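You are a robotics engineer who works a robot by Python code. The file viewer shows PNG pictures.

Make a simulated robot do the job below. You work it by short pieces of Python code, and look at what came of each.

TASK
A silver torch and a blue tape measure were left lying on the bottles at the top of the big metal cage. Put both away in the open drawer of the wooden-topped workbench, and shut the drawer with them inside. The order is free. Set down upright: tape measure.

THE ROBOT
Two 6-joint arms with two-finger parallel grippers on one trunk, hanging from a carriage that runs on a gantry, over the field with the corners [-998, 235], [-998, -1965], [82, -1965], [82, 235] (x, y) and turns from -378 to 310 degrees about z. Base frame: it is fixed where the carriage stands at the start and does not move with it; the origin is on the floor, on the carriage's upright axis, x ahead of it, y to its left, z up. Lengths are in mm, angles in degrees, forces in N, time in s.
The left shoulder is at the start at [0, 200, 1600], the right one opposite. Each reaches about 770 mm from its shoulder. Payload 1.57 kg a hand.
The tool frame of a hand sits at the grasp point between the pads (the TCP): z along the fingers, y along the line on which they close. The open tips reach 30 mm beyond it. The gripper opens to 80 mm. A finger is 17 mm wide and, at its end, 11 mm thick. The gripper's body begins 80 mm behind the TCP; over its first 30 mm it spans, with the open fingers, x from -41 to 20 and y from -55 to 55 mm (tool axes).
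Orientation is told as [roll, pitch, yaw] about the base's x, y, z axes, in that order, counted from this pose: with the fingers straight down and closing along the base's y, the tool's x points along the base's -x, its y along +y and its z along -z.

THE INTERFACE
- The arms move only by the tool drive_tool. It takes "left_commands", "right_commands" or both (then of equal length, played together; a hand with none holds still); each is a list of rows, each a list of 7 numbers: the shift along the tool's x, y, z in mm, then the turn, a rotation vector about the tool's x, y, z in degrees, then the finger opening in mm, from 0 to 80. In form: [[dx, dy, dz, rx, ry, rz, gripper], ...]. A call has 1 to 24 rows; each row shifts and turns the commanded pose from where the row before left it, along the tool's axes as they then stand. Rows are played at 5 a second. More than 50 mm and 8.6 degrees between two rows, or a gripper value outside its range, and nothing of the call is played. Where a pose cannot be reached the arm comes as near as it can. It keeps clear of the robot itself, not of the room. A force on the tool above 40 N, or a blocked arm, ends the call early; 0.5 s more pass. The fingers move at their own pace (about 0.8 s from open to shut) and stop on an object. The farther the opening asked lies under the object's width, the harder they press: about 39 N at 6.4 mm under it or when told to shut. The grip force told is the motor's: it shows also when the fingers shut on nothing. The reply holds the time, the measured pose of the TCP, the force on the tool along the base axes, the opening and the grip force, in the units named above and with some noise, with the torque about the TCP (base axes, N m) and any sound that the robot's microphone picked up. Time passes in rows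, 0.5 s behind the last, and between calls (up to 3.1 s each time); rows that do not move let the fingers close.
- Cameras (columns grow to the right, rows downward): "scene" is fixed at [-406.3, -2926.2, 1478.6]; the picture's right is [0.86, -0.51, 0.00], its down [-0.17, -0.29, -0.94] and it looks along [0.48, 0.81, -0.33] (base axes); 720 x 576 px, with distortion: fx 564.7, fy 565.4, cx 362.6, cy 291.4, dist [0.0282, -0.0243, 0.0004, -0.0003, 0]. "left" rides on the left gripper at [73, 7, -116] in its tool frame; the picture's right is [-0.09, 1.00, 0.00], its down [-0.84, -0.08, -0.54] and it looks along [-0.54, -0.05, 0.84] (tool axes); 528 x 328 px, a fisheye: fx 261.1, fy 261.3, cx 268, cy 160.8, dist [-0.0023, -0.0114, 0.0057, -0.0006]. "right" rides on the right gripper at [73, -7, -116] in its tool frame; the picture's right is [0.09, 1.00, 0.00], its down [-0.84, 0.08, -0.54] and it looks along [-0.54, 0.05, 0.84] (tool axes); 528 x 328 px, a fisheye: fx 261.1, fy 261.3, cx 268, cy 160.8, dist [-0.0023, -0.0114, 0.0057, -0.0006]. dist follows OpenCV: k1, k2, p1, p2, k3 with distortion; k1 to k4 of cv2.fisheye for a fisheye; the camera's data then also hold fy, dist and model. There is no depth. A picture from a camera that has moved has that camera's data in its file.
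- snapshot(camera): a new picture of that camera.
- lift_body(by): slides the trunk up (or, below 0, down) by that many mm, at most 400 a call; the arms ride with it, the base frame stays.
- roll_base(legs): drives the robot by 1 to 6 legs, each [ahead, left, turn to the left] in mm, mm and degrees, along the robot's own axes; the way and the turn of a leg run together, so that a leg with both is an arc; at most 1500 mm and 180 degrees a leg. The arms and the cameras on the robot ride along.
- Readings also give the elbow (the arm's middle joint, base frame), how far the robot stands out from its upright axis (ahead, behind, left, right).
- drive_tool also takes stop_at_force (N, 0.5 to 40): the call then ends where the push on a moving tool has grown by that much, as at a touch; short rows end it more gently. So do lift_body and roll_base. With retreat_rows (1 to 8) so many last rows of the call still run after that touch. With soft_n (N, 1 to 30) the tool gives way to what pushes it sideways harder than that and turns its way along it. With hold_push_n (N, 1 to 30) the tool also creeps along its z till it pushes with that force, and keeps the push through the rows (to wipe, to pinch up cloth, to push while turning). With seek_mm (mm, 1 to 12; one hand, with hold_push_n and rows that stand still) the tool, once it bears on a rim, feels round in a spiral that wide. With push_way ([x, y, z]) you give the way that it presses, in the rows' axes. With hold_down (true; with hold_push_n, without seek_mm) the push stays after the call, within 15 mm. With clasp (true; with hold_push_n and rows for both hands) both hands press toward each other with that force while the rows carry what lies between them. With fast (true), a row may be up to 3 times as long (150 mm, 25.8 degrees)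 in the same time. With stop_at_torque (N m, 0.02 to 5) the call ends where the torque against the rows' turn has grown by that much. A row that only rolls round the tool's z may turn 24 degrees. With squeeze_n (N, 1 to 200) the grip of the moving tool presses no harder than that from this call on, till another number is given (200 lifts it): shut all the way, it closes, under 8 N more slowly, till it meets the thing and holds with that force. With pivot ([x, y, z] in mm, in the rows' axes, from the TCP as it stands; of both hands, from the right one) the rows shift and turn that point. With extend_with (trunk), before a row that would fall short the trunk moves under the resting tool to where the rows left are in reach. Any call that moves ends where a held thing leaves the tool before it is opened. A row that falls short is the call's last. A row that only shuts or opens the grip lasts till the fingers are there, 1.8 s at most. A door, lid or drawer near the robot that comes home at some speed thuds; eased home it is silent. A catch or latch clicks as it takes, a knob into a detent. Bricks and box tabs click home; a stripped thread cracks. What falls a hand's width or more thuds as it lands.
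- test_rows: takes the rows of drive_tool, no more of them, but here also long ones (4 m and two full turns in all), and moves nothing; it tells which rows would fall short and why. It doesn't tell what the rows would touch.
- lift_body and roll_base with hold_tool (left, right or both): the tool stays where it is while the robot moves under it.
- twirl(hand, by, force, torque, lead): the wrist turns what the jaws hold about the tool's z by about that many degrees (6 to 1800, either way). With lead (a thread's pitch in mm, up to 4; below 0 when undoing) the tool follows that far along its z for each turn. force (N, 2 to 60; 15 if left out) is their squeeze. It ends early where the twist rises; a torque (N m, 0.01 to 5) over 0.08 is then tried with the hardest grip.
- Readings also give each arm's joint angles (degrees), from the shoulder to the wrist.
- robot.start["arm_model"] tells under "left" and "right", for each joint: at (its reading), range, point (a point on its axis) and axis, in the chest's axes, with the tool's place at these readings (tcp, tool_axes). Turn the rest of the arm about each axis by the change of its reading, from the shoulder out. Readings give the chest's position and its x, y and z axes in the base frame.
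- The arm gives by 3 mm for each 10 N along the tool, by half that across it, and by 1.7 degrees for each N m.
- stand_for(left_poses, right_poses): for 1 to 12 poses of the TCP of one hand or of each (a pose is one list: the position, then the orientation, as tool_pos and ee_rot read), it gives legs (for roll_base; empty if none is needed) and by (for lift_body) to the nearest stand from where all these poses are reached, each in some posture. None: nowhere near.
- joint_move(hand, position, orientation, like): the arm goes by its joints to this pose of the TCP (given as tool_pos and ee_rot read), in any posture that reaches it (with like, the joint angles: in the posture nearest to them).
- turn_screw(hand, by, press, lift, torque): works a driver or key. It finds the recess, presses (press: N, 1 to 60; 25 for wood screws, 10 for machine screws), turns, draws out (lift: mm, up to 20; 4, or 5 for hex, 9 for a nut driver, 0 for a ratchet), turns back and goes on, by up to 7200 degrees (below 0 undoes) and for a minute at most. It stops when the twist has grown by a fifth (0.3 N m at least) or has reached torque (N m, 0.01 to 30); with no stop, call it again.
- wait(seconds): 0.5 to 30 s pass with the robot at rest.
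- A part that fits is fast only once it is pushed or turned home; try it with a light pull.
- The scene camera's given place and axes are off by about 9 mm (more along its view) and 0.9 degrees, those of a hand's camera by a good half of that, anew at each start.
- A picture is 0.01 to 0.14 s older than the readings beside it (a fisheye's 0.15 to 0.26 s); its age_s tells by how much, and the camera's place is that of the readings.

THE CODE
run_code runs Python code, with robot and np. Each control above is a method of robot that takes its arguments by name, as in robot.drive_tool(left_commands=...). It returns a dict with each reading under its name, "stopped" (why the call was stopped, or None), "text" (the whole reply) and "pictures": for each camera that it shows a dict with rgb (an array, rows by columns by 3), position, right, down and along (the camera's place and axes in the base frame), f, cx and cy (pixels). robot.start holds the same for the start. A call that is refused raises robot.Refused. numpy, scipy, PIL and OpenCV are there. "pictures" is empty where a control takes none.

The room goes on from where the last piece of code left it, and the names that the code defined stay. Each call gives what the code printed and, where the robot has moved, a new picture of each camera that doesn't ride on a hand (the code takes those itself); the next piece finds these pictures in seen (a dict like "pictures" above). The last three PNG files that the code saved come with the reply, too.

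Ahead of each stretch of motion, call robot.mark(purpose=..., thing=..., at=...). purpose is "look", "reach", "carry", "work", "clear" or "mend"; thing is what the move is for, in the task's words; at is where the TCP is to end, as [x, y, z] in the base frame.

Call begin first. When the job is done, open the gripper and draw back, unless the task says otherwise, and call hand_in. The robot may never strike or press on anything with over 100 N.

Request:
begin()

```text
The code runs in /workdir/runs/start0.
t: 0.0
left_tool_pos: [321.6, 199.6, 999.3]
left_ee_rot: [0.0, -28.7, 0.0]
left_ft_force: [-0.8, 0.0, 0.6]
left_torque: [-0.01, -0.02, -0.02]
left_grip_width: 80.2
left_gripper_force: 0.1
left_joint angles: [0.0, -7.0, 0.0, 80.8, 0.0, -45.2, 0.0]
left_elbow: [-3.5, 201.5, 1292.8]
right_tool_pos: [336.0, 2.8, 1000.3]
right_ee_rot: [0.0, 0.0, -0.1]
right_ft_force: [-0.3, 0.1, -0.9]
right_torque: [-0.03, -0.02, -0.01]
right_grip_width: 79.9
right_gripper_force: 0.1
right_joint angles: [-31.0, 39.6, 0.0, 15.5, 0.0, -55.0, 31.0]
right_elbow: [188.3, -85.8, 1385.9]
trunk travel left (down, up): [-599.0, 37.0]
robot x, y, heading: [-0.8, 2.4, 0.1]
stands out: [386.0, 94.0, 263.0, 286.0]
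chest position: [-0.6, 0.7, 1599.8]
chest axes: [[1.0, 0.0, 0.0], [0.0, 1.0, 0.0], [0.0, 0.0, 1.0]]
at 0 s; pictures: scene
```

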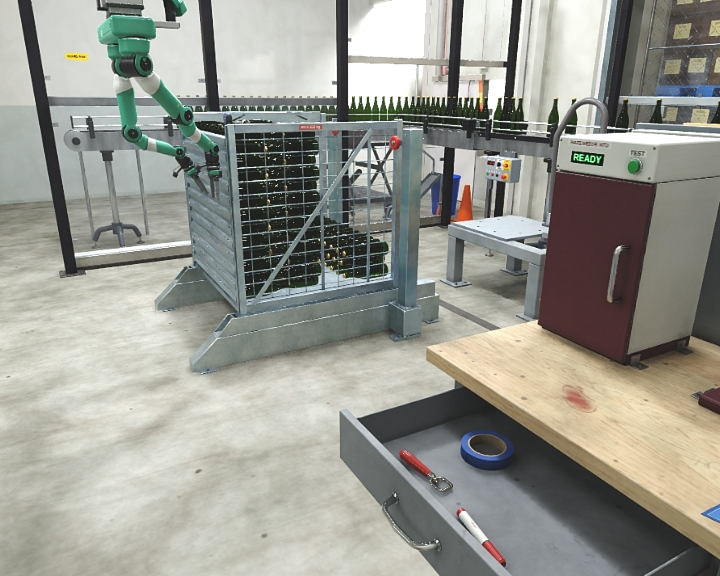

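```python
from PIL import Image
import cv2, json
s=robot.start
print({k:v for k,v in s.items() if k not in('pictures','text')})
pics={}
for c in ['scene','left','right']:
    r=robot.snapshot(camera=c)
    p=r['pictures'][c]; pics[c]=p
    print(c,{k:v for k,v in p.items() if k!='rgb'})
    im=Image.fromarray(p['rgb']); im=im.resize((im.width*2,im.height*2),Image.LANCZOS); im.save(f'{c}.png')
```

```text
{'stopped': None, 't': 0.0, 'left_tool_pos': [321.6, 199.6, 999.3], 'left_ee_rot': [0.0, -28.7, 0.0], 'left_ft_force': [-0.8, 0.0, 0.6], 'left_torque': [-0.01, -0.02, -0.02], 'left_grip_width': 80.2, 'left_gripper_force': 0.1, 'left_joint angles': [0.0, -7.0, 0.0, 80.8, 0.0, -45.2, 0.0], 'left_elbow': [-3.5, 201.5, 1292.8], 'right_tool_pos': [336.0, 2.8, 1000.3], 'right_ee_rot': [0.0, 0.0, -0.1], 'right_ft_force': [-0.3, 0.1, -0.9], 'right_torque': [-0.03, -0.02, -0.01], 'right_grip_width': 79.9, 'right_gripper_force': 0.1, 'right_joint angles': [-31.0, 39.6, 0.0, 15.5, 0.0, -55.0, 31.0], 'right_elbow': [188.3, -85.8, 1385.9], 'trunk travel left (down, up)': [-599.0, 37.0], 'robot x, y, heading': [-0.8, 2.4, 0.1], 'stands out': [386.0, 94.0, 263.0, 286.0], 'chest position': [-0.6, 0.7, 1599.8], 'chest axes': [[1.0, 0.0, 0.0], [0.0, 1.0, 0.0], [0.0, 0.0, 1.0]], 'arm_model': {'left': {'at': [0.01, -6.98, 0.0, 80.84, 0.02, -45.19, -0.01], 'range': [[-107.0, 107.0], [-66.0, 124.0], [0.0, 0.0], [2.0, 147.0], [-164.0, 164.0], [-55.0, 115.0], [-172.0, 172.0]], 'point': [[0.0, 199.6, 95.2], [0.0, 199.6, 0.0], [-11.0, 199.6, -90.2], [-3.6, 199.6, -304.7], [59.4, 199.6, -357.7], [212.9, 199.6, -402.1], [246.5, 199.6, -463.6]], 'axis': [[0.0, 0.0, 1.0], [0.0001, -1.0, 0.0], [0.0, 0.0, 0.0], [0.0001, -1.0, 0.0], [-0.9606, -0.0001, 0.278], [0.0002, -1.0, 0.0003], [-0.4798, 0.0002, 0.8774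]], 'slides': [False, False, False, False, False, False, False], 'tcp': [320.9, 199.6, -599.6], 'tool_axes': [[-0.8774, -0.0001, -0.4798], [0.0, 1.0, -0.0002], [0.4798, -0.0002, -0.8774]]}, 'right': {'at': [-31.02, 39.55, 0.0, 15.46, 0.0, -55.0, 31.02], 'range': [[-107.0, 107.0], [-66.0, 124.0], [0.0, 0.0], [2.0, 147.0], [-164.0, 164.0], [-55.0, 115.0], [-172.0, 172.0]], 'point': [[0.0, -199.6, 95.2], [0.0, -199.6, 0.0], [49.6, -169.8, -70.0], [187.4, -86.9, -212.3], [223.8, -65.0, -282.8], [336.0, 2.5, -374.4], [336.0, 2.5, -444.4]], 'axis': [[0.0, 0.0, -1.0], [0.5153, -0.857, 0.0], [0.0, 0.0, 0.0], [0.5153, -0.857, 0.0], [0.7021, 0.4222, -0.5734], [0.5153, -0.857, 0.0], [0.0002, 0.0, -1.0]], 'slides': [False, False, False, False, False, False, False], 'tcp': [336.1, 2.5, -599.4], 'tool_axes': [[-1.0, 0.0, -0.0002], [0.0, 1.0, 0.0], [0.0002, 0.0, -1.0]]}}}
scene {'position': array([ -406.3, -2926.2,  1478.6]), 'right': array([ 0.8609, -0.5088,  0.    ]), 'down': array([-0.1698, -0.2872, -0.9427]), 'along': array([ 0.4797,  0.8115, -0.3336]), 'f': 564.7, 'cx': 362.6, 'cy': 291.4, 'fy': 565.4, 'dist': array([ 0.0282, -0.0243,  0.0004, -0.0003,  0.    ]), 'model': 'radial', 'age_s': 0.023}
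left {'position': array([ 200.8,  208.5, 1067.5]), 'right': array([0.0812, 0.9958, 0.0423]), 'down': array([ 0.4748, -0.076 ,  0.8768]), 'along': array([ 0.8763, -0.0511, -0.4791]), 'f': 261.1, 'cx': 268.0, 'cy': 160.8, 'fy': 261.3, 'dist': array([-0.0023, -0.0114,  0.0057, -0.0006]), 'model': 'fisheye', 'age_s': 0.232}
right {'position': array([ 263.6,   -4. , 1116.7]), 'right': array([-9.190e-02,  9.958e-01,  6.000e-04]), 'down': array([0.8372, 0.077 , 0.5414]), 'along': array([ 0.5391,  0.0502, -0.8408]), 'f': 261.1, 'cx': 268.0, 'cy': 160.8, 'fy': 261.3, 'dist': array([-0.0023, -0.0114,  0.0057, -0.0006]), 'model': 'fisheye', 'age_s': 0.208}
at 0 s; pictures: scene.png, left.png, right.png
```

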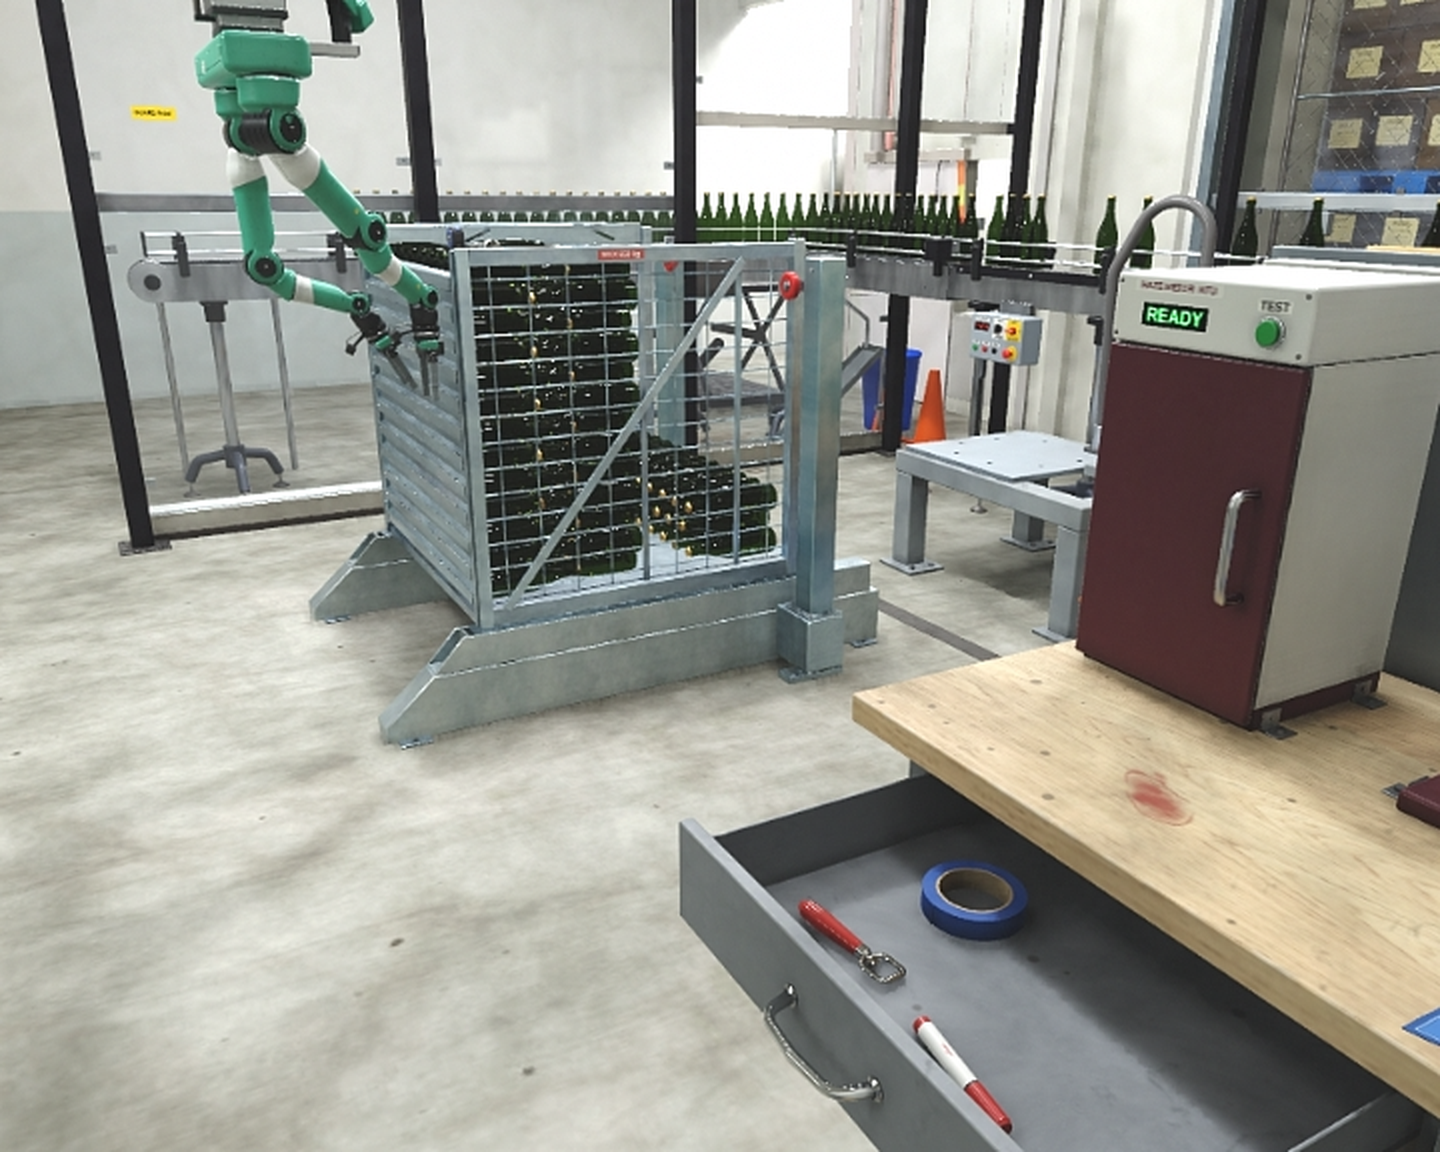

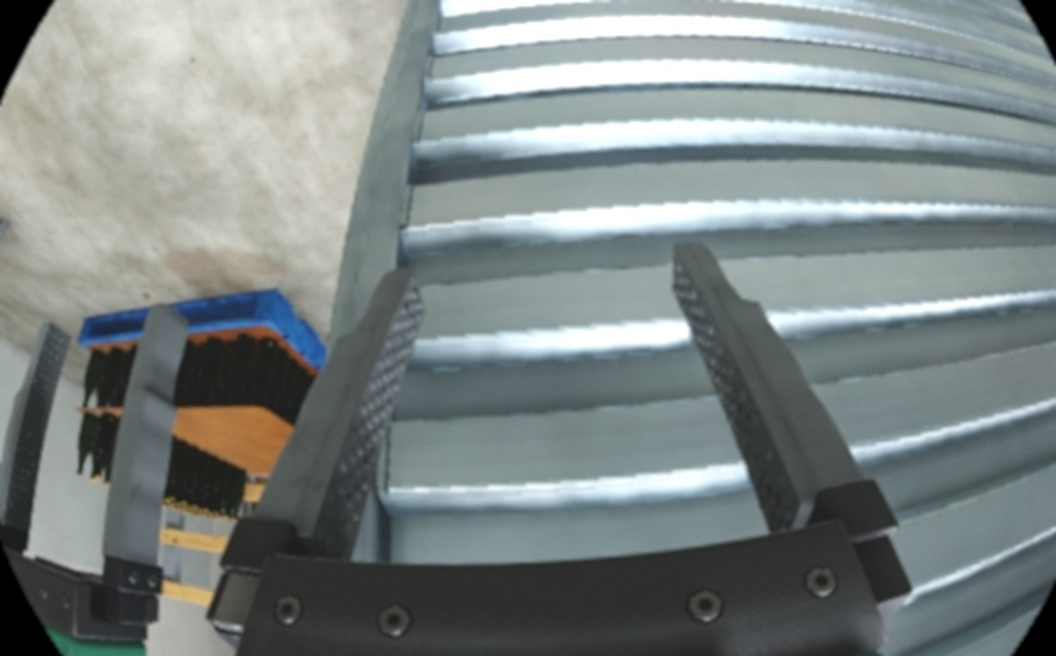

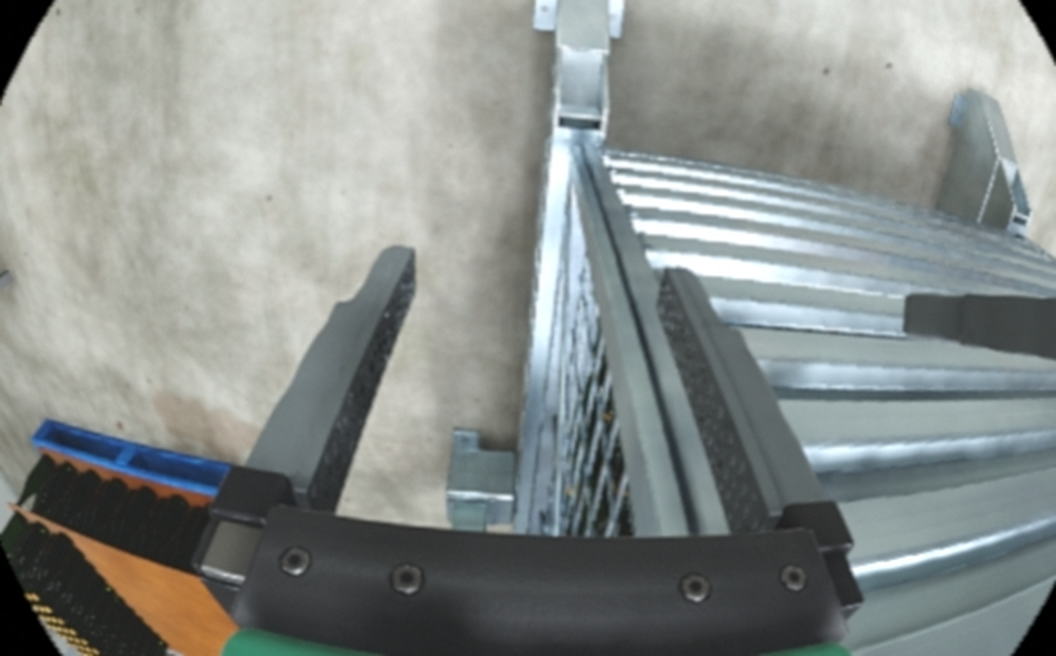

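```python
acc=[]
for i in range(6):
    acc.append(robot.snapshot(camera='scene')['pictures']['scene']['rgb'].astype(float))
sc=np.mean(acc,0).astype(np.uint8)
SC=pics['scene']
def crop(img,x0,y0,x1,y1,k,name,grid=10):
    im=cv2.resize(img[y0:y1,x0:x1],None,fx=k,fy=k,interpolation=cv2.INTER_CUBIC)
    im=np.ascontiguousarray(im)
    if grid:
        for x in range((x0//grid+1)*grid,x1,grid):
            X=int((x-x0+.5)*k); cv2.line(im,(X,0),(X,8),(255,255,0),1); cv2.putText(im,str(x),(X-12,20),0,0.35,(255,0,0),1)
        for y in range((y0//grid+1)*grid,y1,grid):
            Y=int((y-y0+.5)*k); cv2.line(im,(0,Y),(8,Y),(255,255,0),1); cv2.putText(im,str(y),(10,Y+4),0,0.35,(255,0,0),1)
    Image.fromarray(im).save(name)
crop(sc,170,95,330,175,8,'a.png')
crop(sc,320,330,720,576,3,'b.png',20)
crop(sc,140,90,450,390,4,'c.png',20)
```

```text
at 0 s; pictures: a.png, b.png, c.png
```

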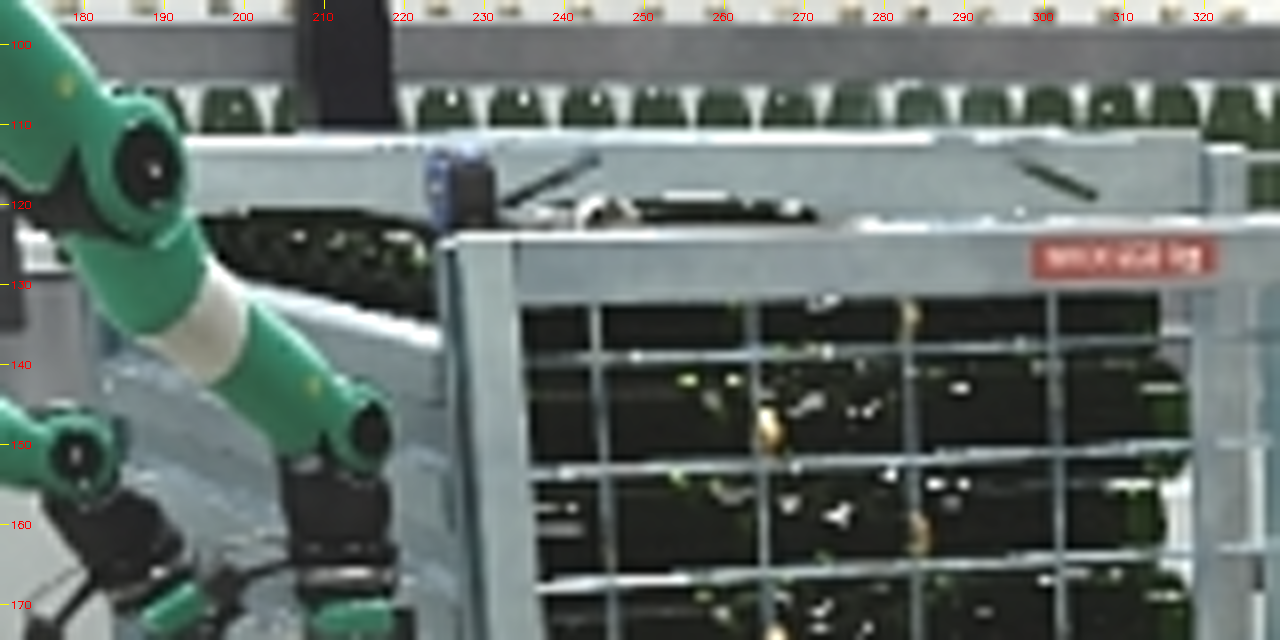

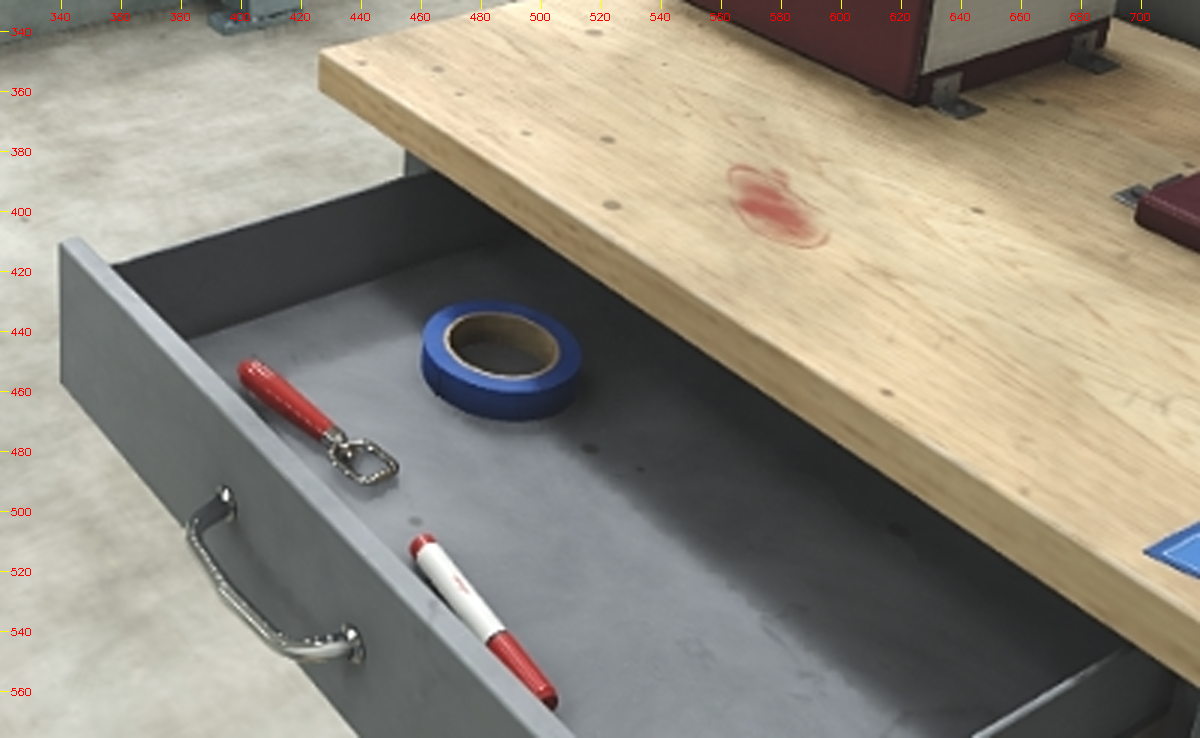

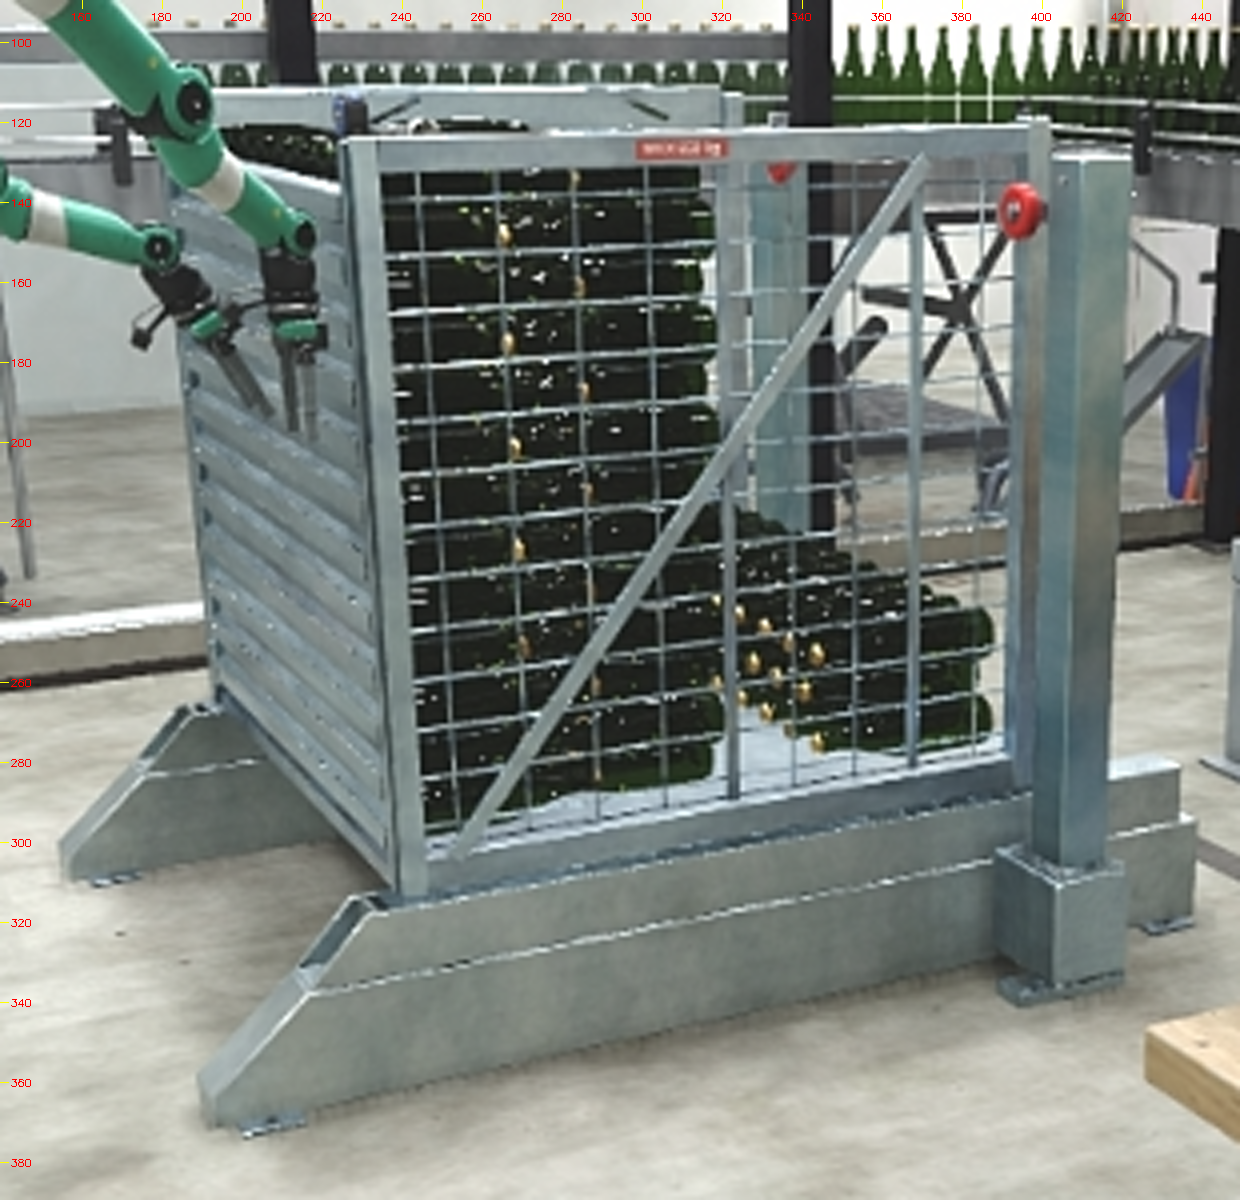

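```python
from scipy.spatial.transform import Rotation as R
np.set_printoptions(precision=1,suppress=True,linewidth=160)
def KD(p): return np.array([[p['f'],0,p['cx']],[0,p['fy'],p['cy']],[0,0,1.]]), np.array(p['dist'],float)
def ray(p,u,v):
    K,D=KD(p); pt=np.array([[[u,v]]],float)
    n=(cv2.fisheye.undistortPoints(pt,K,D) if p['model']=='fisheye' else cv2.undistortPoints(pt,K,D))[0,0]
    d=n[0]*np.array(p['right'])+n[1]*np.array(p['down'])+np.array(p['along'])
    return np.array(p['position'],float), d/np.linalg.norm(d)
def proj(p,X):
    X=np.atleast_2d(np.array(X,float))-p['position']
    C=np.stack([X@p['right'],X@p['down'],X@p['along']],1)
    K,D=KD(p)
    if p['model']=='fisheye':
        r=np.hypot(C[:,0],C[:,1]); th=np.arctan2(r,C[:,2])
        td=th*(1+D[0]*th**2+D[1]*th**4+D[2]*th**6+D[3]*th**8)
        return np.stack([K[0,0]*td*C[:,0]/(r+1e-9)+K[0,2],K[1,1]*td*C[:,1]/(r+1e-9)+K[1,2]],1)
    return cv2.projectPoints(C,np.zeros(3),np.zeros(3),K,D)[0][:,0]
def hit(p,u,v,ax,val):
    o,d=ray(p,u,v); return o+d*(val-o[ax])/d[ax]
def tri(obs):
    A=np.zeros((3,3));b=np.zeros(3);rs=[ray(*o) for o in obs]
    for o,d in rs:
        M=np.eye(3)-np.outer(d,d);A+=M;b+=M@o
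    X=np.linalg.solve(A,b)
    return X,[round(float(np.linalg.norm(np.cross(X-o,d))),1) for o,d in rs]
print('tcp proj',proj(SC,[s['left_tool_pos'],s['right_tool_pos'],[336,2.8+45,970],[336,2.8-45,970]]))
print('foot plate',hit(SC,208,371,2,0),hit(SC,168,309,2,0),hit(SC,405,337,2,0))
print('tube opening',tri([(SC,228,316),(pics['right'],290,61)]))
print('far tube opening',tri([(SC,185,268),(pics['right'],511,112)]))
print('post block',tri([(SC,403,312),(pics['right'],224,247)]))
for y in (0,30,60):
    print(y,'post top',hit(SC,226,124,1,y),'post bot',hit(SC,239,313,1,y),'rail',hit(SC,320,122,1,y),hit(SC,395,120,1,y))
for x in (430,450,470):
    print(x,'wall top',hit(SC,224,136,0,x),hit(SC,200,130,0,x),hit(SC,183,127,0,x))
for y in (100,200,300,400,500,600,700,800):
    print(y,'tape top',hit(SC,227,113,1,y),'torch',hit(SC,245,121,1,y))
print('---drawer')
for z in (800,850,900,950):
    print(z,'bench corner',hit(SC,426,347,2,z),hit(SC,719,535,2,z),'front top',hit(SC,340,411,2,z-50),hit(SC,500,574,2,z-50))
```

```text
tcp proj [[183.3 185.3]
 [195.9 190.2]
 [194.1 194.8]
 [198.9 197.5]]
foot plate [294.5 -38.    0. ] [ 322.2 1057.     0. ] [1509.2 -218.2    0. ]
tube opening (array([444. ,  79.2, 253.8]), [22.8, 22.8])
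far tube opening (array([ 458.1, 1196.7,  256.2]), [44.8, 44.8])
post block (array([1532. , -152.8,  140.9]), [4.1, 4.1])
0 post top [ 519.4    0.  1319.5] post bot [508.7   0.  292.6] rail [1050.1    0.  1316.7] [1547.5    0.  1315.6]
30 post top [ 528.9   30.  1317.8] post bot [518.1  30.  280.4] rail [1065.1   30.  1315.1] [1567.5   30.  1314. ]
60 post top [ 538.4   60.  1316.2] post bot [527.4  60.  268.3] rail [1080.    60.  1313.4] [1587.5   60.  1312.3]
430 wall top [ 430.  -238.  1279.1] [ 430.   165.1 1283.8] [ 430.   518.8 1280.8]
450 wall top [ 450.  -173.7 1274.3] [ 450.   239.  1279.1] [ 450.   601.2 1276.1]
470 wall top [ 470.  -109.4 1269.6] [ 470.   312.9 1274.5] [ 470.   683.6 1271.4]
100 tape top [ 561.   100.  1368.6] torch [ 655.5  100.  1326.7]
200 tape top [ 593.  200. 1365.] torch [ 690.5  200.  1321.7]
300 tape top [ 625.   300.  1361.4] torch [ 725.6  300.  1316.7]
400 tape top [ 656.9  400.  1357.7] torch [ 760.7  400.  1311.7]
500 tape top [ 688.9  500.  1354.1] torch [ 795.8  500.  1306.7]
600 tape top [ 720.9  600.  1350.5] torch [ 830.9  600.  1301.7]
700 tape top [ 752.8  700.  1346.8] torch [ 866.   700.  1296.6]
800 tape top [ 784.8  800.  1343.2] torch [ 901.   800.  1291.6]
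---drawer
800 bench corner [  484.6 -1770.1   800. ] [  465.9 -2585.    800. ] front top [  153.7 -1871.4   750. ] [  142.3 -2430.    750. ]
850 bench corner [  419.  -1855.2   850. ] [  401.6 -2610.1   850. ] front top [  115.3 -1943.8   800. ] [  104.7 -2464.1   800. ]
900 bench corner [  353.4 -1940.4   900. ] [  337.3 -2635.3   900. ] front top [   76.8 -2016.2   850. ] [   67.  -2498.1   850. ]
950 bench corner [  287.7 -2025.6   950. ] [  273.1 -2660.4   950. ] front top [   38.4 -2088.6   900. ] [   29.4 -2532.2   900. ]
at 0 s; pictures: none, as the robot has not moved
```

```python
crop(sc,95,30,245,210,7,'a.png')
am=s['arm_model']
for h in am:
    P=np.array(am[h]['point']+[am[h]['tcp']])+s['chest position']
    print(h,P,proj(SC,P))
```

```text
left [[  -0.6  200.3 1695. ]
 [  -0.6  200.3 1599.8]
 [ -11.6  200.3 1509.6]
 [  -4.2  200.3 1295.1]
 [  58.8  200.3 1242.1]
 [ 212.3  200.3 1197.7]
 [ 245.9  200.3 1136.2]
 [ 320.3  200.3 1000.2]] [[ 97.   40.7]
 [100.2  62.8]
 [100.7  83.1]
 [109.2 129.8]
 [124.5 140.5]
 [157.5 148.2]
 [165.7 160.1]
 [183.  185.2]]
right [[  -0.6 -198.9 1695. ]
 [  -0.6 -198.9 1599.8]
 [  49.  -169.1 1529.8]
 [ 186.8  -86.2 1387.5]
 [ 223.2  -64.3 1317. ]
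 [ 335.4    3.2 1225.4]
 [ 335.4    3.2 1155.4]
 [ 335.5    3.2 1000.4]] [[109.6  33.9]
 [113.1  59.1]
 [127.   77.4]
 [160.1 111.3]
 [168.9 126.8]
 [191.2 144.7]
 [192.6 159.1]
 [195.8 190.2]]
at 0 s; pictures: a.png
```

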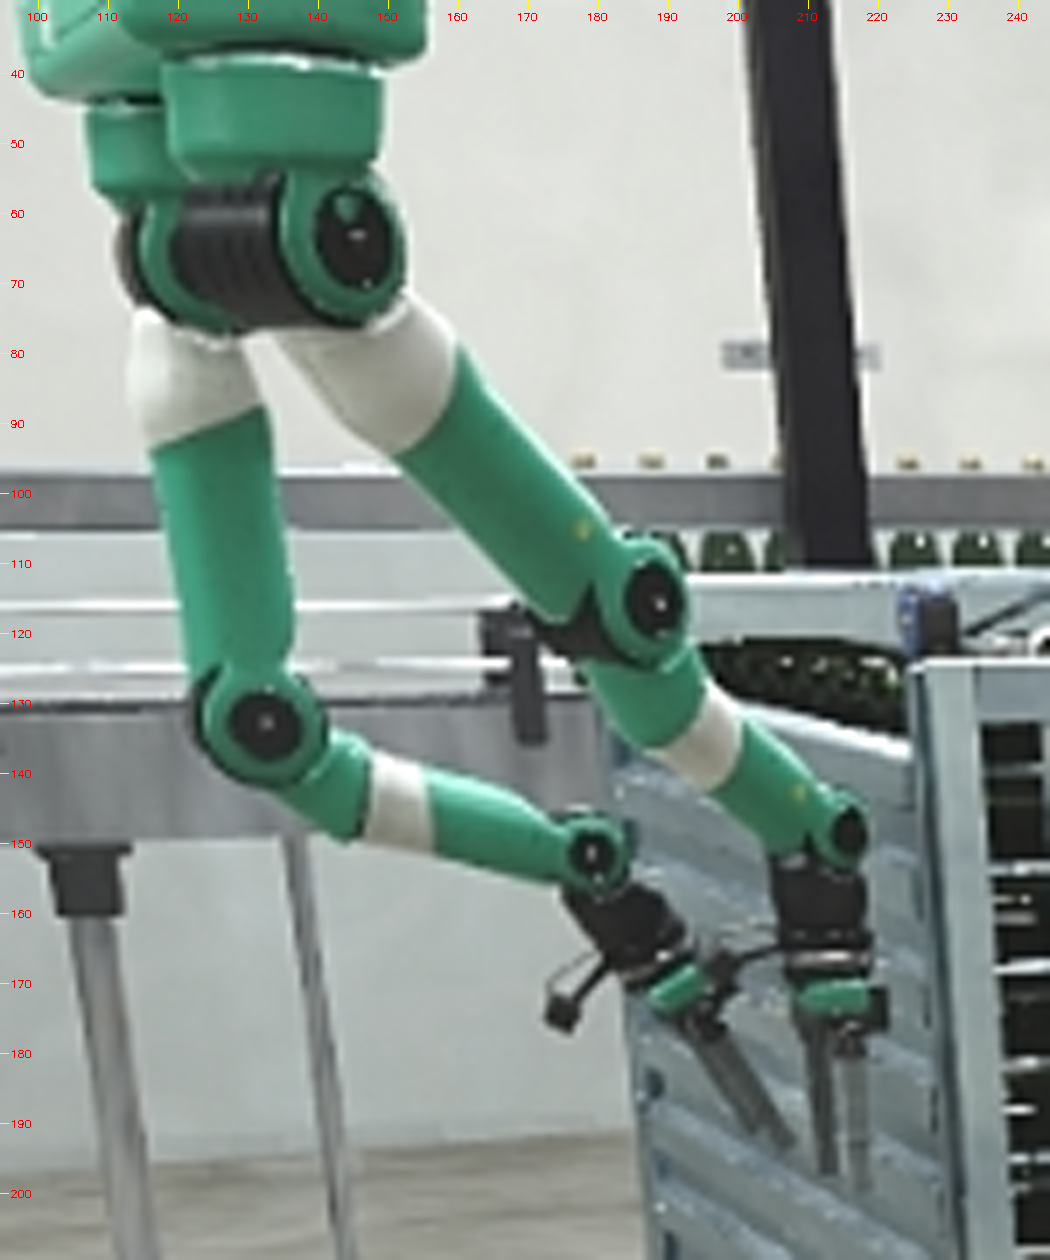

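```python
from scipy.optimize import least_squares
g=cv2.cvtColor(sc,cv2.COLOR_RGB2GRAY).astype(float)
from scipy.ndimage import map_coordinates
def edge(img,a,b,w=3,n=30):
    a=np.array(a,float);b=np.array(b,float);d=(b-a)/np.linalg.norm(b-a);nn=np.array([-d[1],d[0]]);out=[]
    ts=np.arange(-w,w+.01,.25)
    for t in np.linspace(0,1,n):
        c=a+(b-a)*t;P=c+ts[:,None]*nn
        v=map_coordinates(img,[P[:,1],P[:,0]],order=3);gr=np.abs(np.gradient(v));i=gr.argmax()
        out.append(c+ts[i]*nn)
    out=np.array(out,np.float32);vx,vy,x0,y0=cv2.fitLine(out,cv2.DIST_HUBER,0,.01,.01).ravel()
    v=np.array([vx,vy]);c=np.array([x0,y0])
    return c+v*((a-c)@v),c+v*((b-c)@v), float(np.std((out-c)@np.array([-vy,vx])))
vl=[edge(g,(21,5),(63,250)),edge(g,(34,5),(74,250)),edge(g,(212.5,3),(218.5,95)),edge(g,(348,3),(348.5,90)),edge(g,(336,3),(337,90)),edge(g,(655,190),(626,355)),edge(g,(556,180),(539,318)),edge(g,(422,135),(416,300))]
for v in vl: print(v)
def adj(p,rv,dt=np.zeros(3)):
    q=dict(p);M=R.from_rotvec(np.radians(rv)).as_matrix()
    for k in('right','down','along'):q[k]=M@p[k]
    q['position']=p['position']+dt;return q
ax=np.array([.515,-.857,0])
def res(x):
    q=adj(SC,x[:3],x[3:6]);e,w,sh=x[6:9]
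    P=[(336,48,970),(336,-42,970),(336,155,973),(-3.5,201.5-e,1293),(212.5,200-w,1197),np.array([-.6,-199,1600])+sh*ax,np.array([188,-86,1386])+e*ax,np.array([335.6,3,1225.4])+w*ax]
    U=[(213,197),(218,199.5),(207.5,193.5),(132.3,132.7),(179,151.3),(145,63.5),(188,115),(215.8,148.3)]
    r=list((proj(q,P)-U).ravel()/.6)
    for a,b,sd in vl:
        if sd>.6: continue
        d1=ray(q,*a)[1];d2=ray(q,*b)[1];n=np.cross(d1,d2);L=np.linalg.norm(n);r.append(n[2]*565/.4)
    r+=list(x[3:6]/9)+list(x[:3]/1.)
    return r
o=least_squares(res,[0,0,0,0,0,0,35,25,60.],diff_step=None,x_scale=1,jac='3-point');print(o.x.round(2).tolist(),o.fun)
SC2=adj(SC,o.x[:3],o.x[3:6])
print('foot plate',hit(SC2,208,371,2,0),hit(SC2,168,309,2,0),hit(SC2,405,337,2,0),hit(SC2,431,321,2,0))
print('tube opening',tri([(SC2,228,316),(pics['right'],290,61)]))
print('far tube opening',tri([(SC2,185,268),(pics['right'],511,112)]))
for y in (0,30,60):
    print(y,'post top',hit(SC2,226,124,1,y),'post bot',hit(SC2,239,313,1,y),'rail',hit(SC2,320,122,1,y),hit(SC2,395,120,1,y))
for x in (410,430,450):
    print(x,'wall top',hit(SC2,224,136,0,x),hit(SC2,200,130,0,x),hit(SC2,183,127,0,x))
for y in (100,200,300,400,500,600,700,800):
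    print(y,'tape top',hit(SC2,227,113,1,y),'torch',hit(SC2,245,121,1,y))
print('---drawer')
for z in (800,850,900,950):
    print(z,'bench corner',hit(SC2,426,347,2,z),hit(SC2,719,535,2,z),'front top',hit(SC2,340,411,2,z-50),hit(SC2,500,574,2,z-50))
```

```text
(array([17.9,  5.6]), array([ 61.4, 250.3]), 0.15214651823043823)
(array([31.5,  5.4]), array([ 73.4, 250.1]), 0.15533357858657837)
(array([210.9,   3.1]), array([217.9,  95. ]), 0.178012877702713)
(array([347.5,   3. ]), array([347.5,  90. ]), 0.07000996172428131)
(array([335.5,   3. ]), array([336.6,  90. ]), 0.17246465384960175)
(array([655.5, 190.1]), array([626.5, 355.1]), 0.23348478972911835)
(array([554. , 179.8]), array([538.1, 317.9]), 0.23063087463378906)
(array([422.7, 135. ]), array([416., 300.]), 0.7953308820724487)
[0.08, -0.36, 1.72, -4.66, -1.98, 6.8, 42.55, 32.62, 54.17] [-0.1  0.1 -0.7  0.4  0.2 -0.1  0.4  1.   0.4  0.3 -0.  -1.2 -0.2  0.1 -0.1 -0.7 -0.1 -0.2  0.4  1.  -0.5  0.2 -0.2 -0.5 -0.2  0.8  0.1 -0.4  1.7]
foot plate [218.7  12.3   0. ] [ 214.2 1123.7    0. ] [1460.4 -118.6    0. ] [1769.2   26.5    0. ]
tube opening (array([395.8,  84.5, 281.3]), [20.6, 20.6])
far tube opening (array([ 402. , 1235.4,  253.1]), [17.6, 17.6])
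0 post top [ 420.5    0.  1337.5] post bot [415.9   0.  319.6] rail [ 939.3    0.  1338.9] [1420.4    0.  1341.6]
30 post top [ 429.    30.  1335.9] post bot [424.4  30.  307.7] rail [ 953.1   30.  1337.4] [1439.1   30.  1340.2]
60 post top [ 437.5   60.  1334.4] post bot [432.9  60.  295.7] rail [ 966.9   60.  1335.9] [1457.9   60.  1338.7]
410 wall top [ 410.    15.3 1278.7] [ 410.   507.6 1281.1] [ 410.   952.8 1275.4]
430 wall top [ 430.    87.  1273.7] [ 430.   591.3 1276.2] [ 430.  1047.3 1270.3]
450 wall top [ 450.   158.7 1268.6] [ 450.   675.  1271.2] [ 450.  1141.9 1265.2]
100 tape top [ 458.4  100.  1386.6] torch [ 551.3  100.  1345.8]
200 tape top [ 487.1  200.  1383.4] torch [ 583.1  200.  1341.2]
300 tape top [ 515.8  300.  1380.1] torch [ 614.9  300.  1336.6]
400 tape top [ 544.5  400.  1376.8] torch [ 646.6  400.  1332. ]
500 tape top [ 573.2  500.  1373.6] torch [ 678.4  500.  1327.4]
600 tape top [ 601.9  600.  1370.3] torch [ 710.2  600.  1322.8]
700 tape top [ 630.6  700.  1367.1] torch [ 742.   700.  1318.2]
800 tape top [ 659.4  800.  1363.8] torch [ 773.8  800.  1313.5]
---drawer
800 bench corner [  467.2 -1720.    800. ] [  471.4 -2552.9   800. ] front top [  130.4 -1838.4   750. ] [  135.3 -2406.8   750. ]
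850 bench corner [  403.1 -1808.1   850. ] [  407.  -2580.2   850. ] front top [   93.6 -1912.5   800. ] [   98.1 -2442.3   800. ]
900 bench corner [  339.1 -1896.2   900. ] [  342.6 -2607.6   900. ] front top [   56.8 -1986.6   850. ] [   61.  -2477.7   850. ]
950 bench corner [  275.  -1984.4   950. ] [  278.3 -2635.    950. ] front top [   20.  -2060.7   900. ] [   23.9 -2513.2   900. ]
at 0 s; pictures: none, as the robot has not moved
```

```python
def bear(p,pts):
    return np.mean([np.arctan2(*ray(p,u,v)[1][[1,0]]) for u,v in pts]), [round(np.degrees(np.arctan2(*ray(p,u,v)[1][[1,0]])),1) for u,v in pts]
bl=bear(pics['left'],[(205,85),(200,120),(193,247),(218,10)]);br=bear(pics['right'],[(320,118),(303,75)])
print(bl,br,bear(pics['right'],[(318,267),(305,185),(295,135)]),bear(pics['right'],[(364,267),(350,220)]),bear(pics['left'],[(204,3),(182,85),(167,155)]))
R0=np.diag([-1.,1,-1])
def rpy2R(o): return R.from_euler('xyz',o,degrees=True).as_matrix()@R0
def R2rpy(M): return R.from_matrix(M@R0.T).as_euler('xyz',degrees=True)
def Rz(a): return R.from_euler('z',a,degrees=True).as_matrix()
IDX=[0,1,3,4,5,6]
def rod(a,t):
    K=np.array([[0,-a[2],a[1]],[a[2],0,-a[0]],[-a[1],a[0],0]]);return np.eye(3)+np.sin(t)*K+(1-np.cos(t))*K@K
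def fk(h,q,base):
    m=am[h];M=np.eye(3);t=np.zeros(3);pts=[]
    for k,i in enumerate(IDX):
        a=np.array(m['axis'][i]);a=a/np.linalg.norm(a);p=np.array(m['point'][i])
        pts.append(M@p+t)
        Ri=rod(a,np.radians(q[k]-m['at'][i]));t=t+M@(p-Ri@p);M=M@Ri
    B=Rz(base[2]);c=np.array([base[0],base[1],base[3]])
    return B@(M@m['tcp']+t)+c, B@M@np.array(m['tool_axes']).T, np.array([B@p+c for p in pts])
LO=np.array([am['left']['range'][i][0] for i in IDX]);HI=np.array([am['left']['range'][i][1] for i in IDX])
def ik(h,P,M,base,q0):
    def f(q):
        p,m,_=fk(h,q,base);return np.r_[p-P,np.degrees(R.from_matrix(m@M.T).as_rotvec())*4]
    o=least_squares(f,np.clip(q0,LO+.01,HI-.01),bounds=(LO,HI),max_nfev=60)
    return o.x,np.linalg.norm(o.fun)
def qof(r,h): return np.array(r[h+'_joint angles'])[IDX]
def baseof(r): return [r['chest position'][0],r['chest position'][1],r['robot x, y, heading'][2],r['chest position'][2]]
for h in am: 
    p,m,_=fk(h,qof(s,h),baseof(s));print(p,R2rpy(m))
for tilt in (30,35,40,45,50,60):
    for d in (500,550,600,630,660,690):
        out=[]
        for z in (1320,1400,1480):
            q,e=ik('left',np.array([d,200,z]),rpy2R([0,-tilt,0]),[0,0,0,1635],[0,60,30,0,-40,0]);out.append(f'{q[[1,2,4]]} {e:.0f}')
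        print(tilt,d,out)
```

```text
(np.float64(-0.3738261454811181), [np.float64(-21.5), np.float64(-21.5), np.float64(-20.6), np.float64(-22.0)]) (np.float64(0.5813325636469816), [np.float64(32.3), np.float64(34.3)]) (np.float64(0.3170582340093037), [np.float64(18.1), np.float64(18.3), np.float64(18.1)]) (np.float64(0.5113475204362963), [np.float64(29.3), np.float64(29.3)]) (np.float64(-0.4997994109053419), [np.float64(-28.8), np.float64(-28.4), np.float64(-28.7)])
[319.5 200.9 999.8] [  0.  -28.6   0.1]
[ 336.2    4.1 1000.9] [ 0.  -0.1  0.1]
30 500 ['[ 73.3   2.  -55. ] 113', '[ 79.6   2.  -55. ] 144', '[ 86.5   2.  -55. ] 173']
30 550 ['[ 75.4   2.  -55. ] 70', '[ 81.3   2.  -55. ] 98', '[ 87.9   2.  -55. ] 126']
30 600 ['[ 76.6   2.  -53.1] 30', '[ 82.9   2.  -55. ] 51', '[ 89.   2. -55.] 80']
30 630 ['[ 76.3   2.  -49.3] 6', '[ 83.7   2.  -55. ] 24', '[ 89.7   2.  -55. ] 55']
30 660 ['[ 70.7  14.4 -53. ] 15', '[ 84.5   2.  -55. ] 8', '[ 90.2   2.  -55. ] 35']
30 690 ['[ 70.5  14.4 -49.5] 39', '[ 80.9   9.  -55. ] 29', '[ 90.8   2.  -55. ] 35']
35 500 ['[ 73.9   2.  -55. ] 121', '[ 80.2   2.  -55. ] 147', '[ 87.2   2.  -55. ] 172']
35 550 ['[ 75.9   2.  -55. ] 80', '[ 81.9   2.  -55. ] 101', '[ 88.5   2.  -55. ] 124']
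35 600 ['[ 75.6   2.  -48.8] 42', '[ 83.4   2.  -55. ] 55', '[ 89.6   2.  -55. ] 76']
35 630 ['[ 66.9  20.7 -55. ] 20', '[ 84.2   2.  -55. ] 28', '[ 90.2   2.  -55. ] 48']
35 660 ['[ 69.7  14.4 -48.6] 4', '[ 83.9   2.  -51.5] 5', '[ 90.7   2.  -55. ] 21']
35 690 ['[ 69.5  14.4 -45.2] 29', '[ 77.9  14.4 -54.8] 17', '[ 91.3   2.  -55. ] 18']
40 500 ['[ 11.5 100.6 -55. ] 80', '[ 80.8   2.  -55. ] 153', '[ 87.8   2.  -55. ] 174']
40 550 ['[ 24.5  84.4 -55. ] 69', '[ 82.5   2.  -55. ] 108', '[ 89.   2. -55.] 126']
40 600 ['[ 42.   59.9 -55. ] 47', '[ 83.9   2.  -55. ] 64', '[ 90.1   2.  -55. ] 77']
40 630 ['[ 55.1  40.6 -55. ] 25', '[ 83.7   2.  -51.8] 40', '[ 90.7   2.  -55. ] 48']
40 660 ['[ 59.8  33.6 -53.4] 0', '[ 77.4  14.9 -55. ] 19', '[ 91.2   2.  -55. ] 19']
40 690 ['[ 68.3  14.4 -40.5] 19', '[ 76.9  14.4 -50.5] 6', '[ 88.6   7.1 -55. ] 4']
45 500 ['[ 10.6 103.  -55. ] 63', '[ 11.  111.1 -55. ] 101', '[ 88.4   2.  -55. ] 177']
45 550 ['[ 22.5  88.3 -55. ] 53', '[ 23.1  96.1 -55. ] 91', '[ 89.6   2.  -55. ] 129']
45 600 ['[ 36.3  69.8 -55. ] 34', '[ 37.8  76.1 -55. ] 74', '[ 90.7   2.  -55. ] 82']
45 630 ['[ 45.5  56.8 -55. ] 17', '[ 76.6  15.7 -55. ] 55', '[ 91.2   2.  -55. ] 55']
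45 660 ['[ 53.5  43.9 -52.4] 0', '[ 68.5  29.9 -55. ] 28', '[ 91.    2.  -52.7] 31']
45 690 ['[ 67.   14.4 -35.3] 10', '[ 68.1  31.4 -54.5] 0', '[ 89.9   2.  -47.8] 7']
50 500 ['[  9.8 105.1 -55. ] 46', '[ 10.4 112.8 -55. ] 84', '[ 13.3 118.1 -55. ] 120']
50 550 ['[ 20.9  91.6 -55. ] 36', '[ 21.9  98.9 -55. ] 74', '[ 25.1 103.6 -55. ] 110']
50 600 ['[ 33.1  75.6 -55. ] 20', '[ 34.8  81.8 -55. ] 58', '[ 38.5  85.3 -55. ] 93']
50 630 ['[ 40.8  65.1 -55. ] 5', '[ 44.   68.7 -55. ] 44', '[ 91.2   2.  -53.5] 67']
50 660 ['[ 48.9  50.1 -49. ] 0', '[ 54.3  53.5 -55. ] 24', '[ 90.    2.  -48.2] 43']
50 690 ['[ 65.4  14.4 -29.6] 3', '[ 61.2  43.2 -54.4] 0', '[ 78.4  24.8 -55. ] 19']
60 500 ['[  8.5 108.9 -55. ] 11', '[  9.6 116.  -55. ] 49', '[ 12.8 121.  -55. ] 85']
60 550 ['[ 18.6  97.  -55. ] 2', '[ 20.  103.6 -55. ] 40', '[ 23.5 107.9 -55. ] 75']
60 600 ['[ 28.2  81.7 -49.9] 0', '[ 31.   89.4 -55. ] 26', '[ 34.8  92.8 -55. ] 60']
60 630 ['[ 34.5  70.3 -44.9] 0', '[ 37.9  79.9 -55. ] 14', '[ 42.3  82.3 -55. ] 48']
60 660 ['[ 42.   56.1 -38.1] 0', '[ 45.   69.8 -54.8] 0', '[ 50.5  70.3 -55. ] 33']
60 690 ['[ 53.2  33.3 -26.5] 0', '[ 52.4  54.4 -46.8] 0', '[ 58.7  58.  -55. ] 12']
at 0 s; pictures: none, as the robot has not moved
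```

```python
for i in range(10):
    acc.append(robot.snapshot(camera='scene')['pictures']['scene']['rgb'].astype(float))
sc=np.mean(acc,0).astype(np.uint8)
crop(sc,210,105,280,135,18,'a.png',5)
def inter(p1,a1,p2,a2):
    d1=np.array([np.cos(np.radians(a1)),np.sin(np.radians(a1))]);d2=np.array([np.cos(np.radians(a2)),np.sin(np.radians(a2))])
    t=np.linalg.solve(np.c_[d1,-d2],p2[:2]-p1[:2]);return p1[:2]+t[0]*d1
print(inter(pics['left']['position'],-21.4,pics['right']['position'],32.5),inter(pics['left']['position'],-28.6,pics['right']['position'],21))
print(robot.stand_for.__doc__, robot.joint_move.__doc__)
```

```text
[446.2 112.3] [455.5  69.7]
None None
at 0 s; pictures: a.png
```

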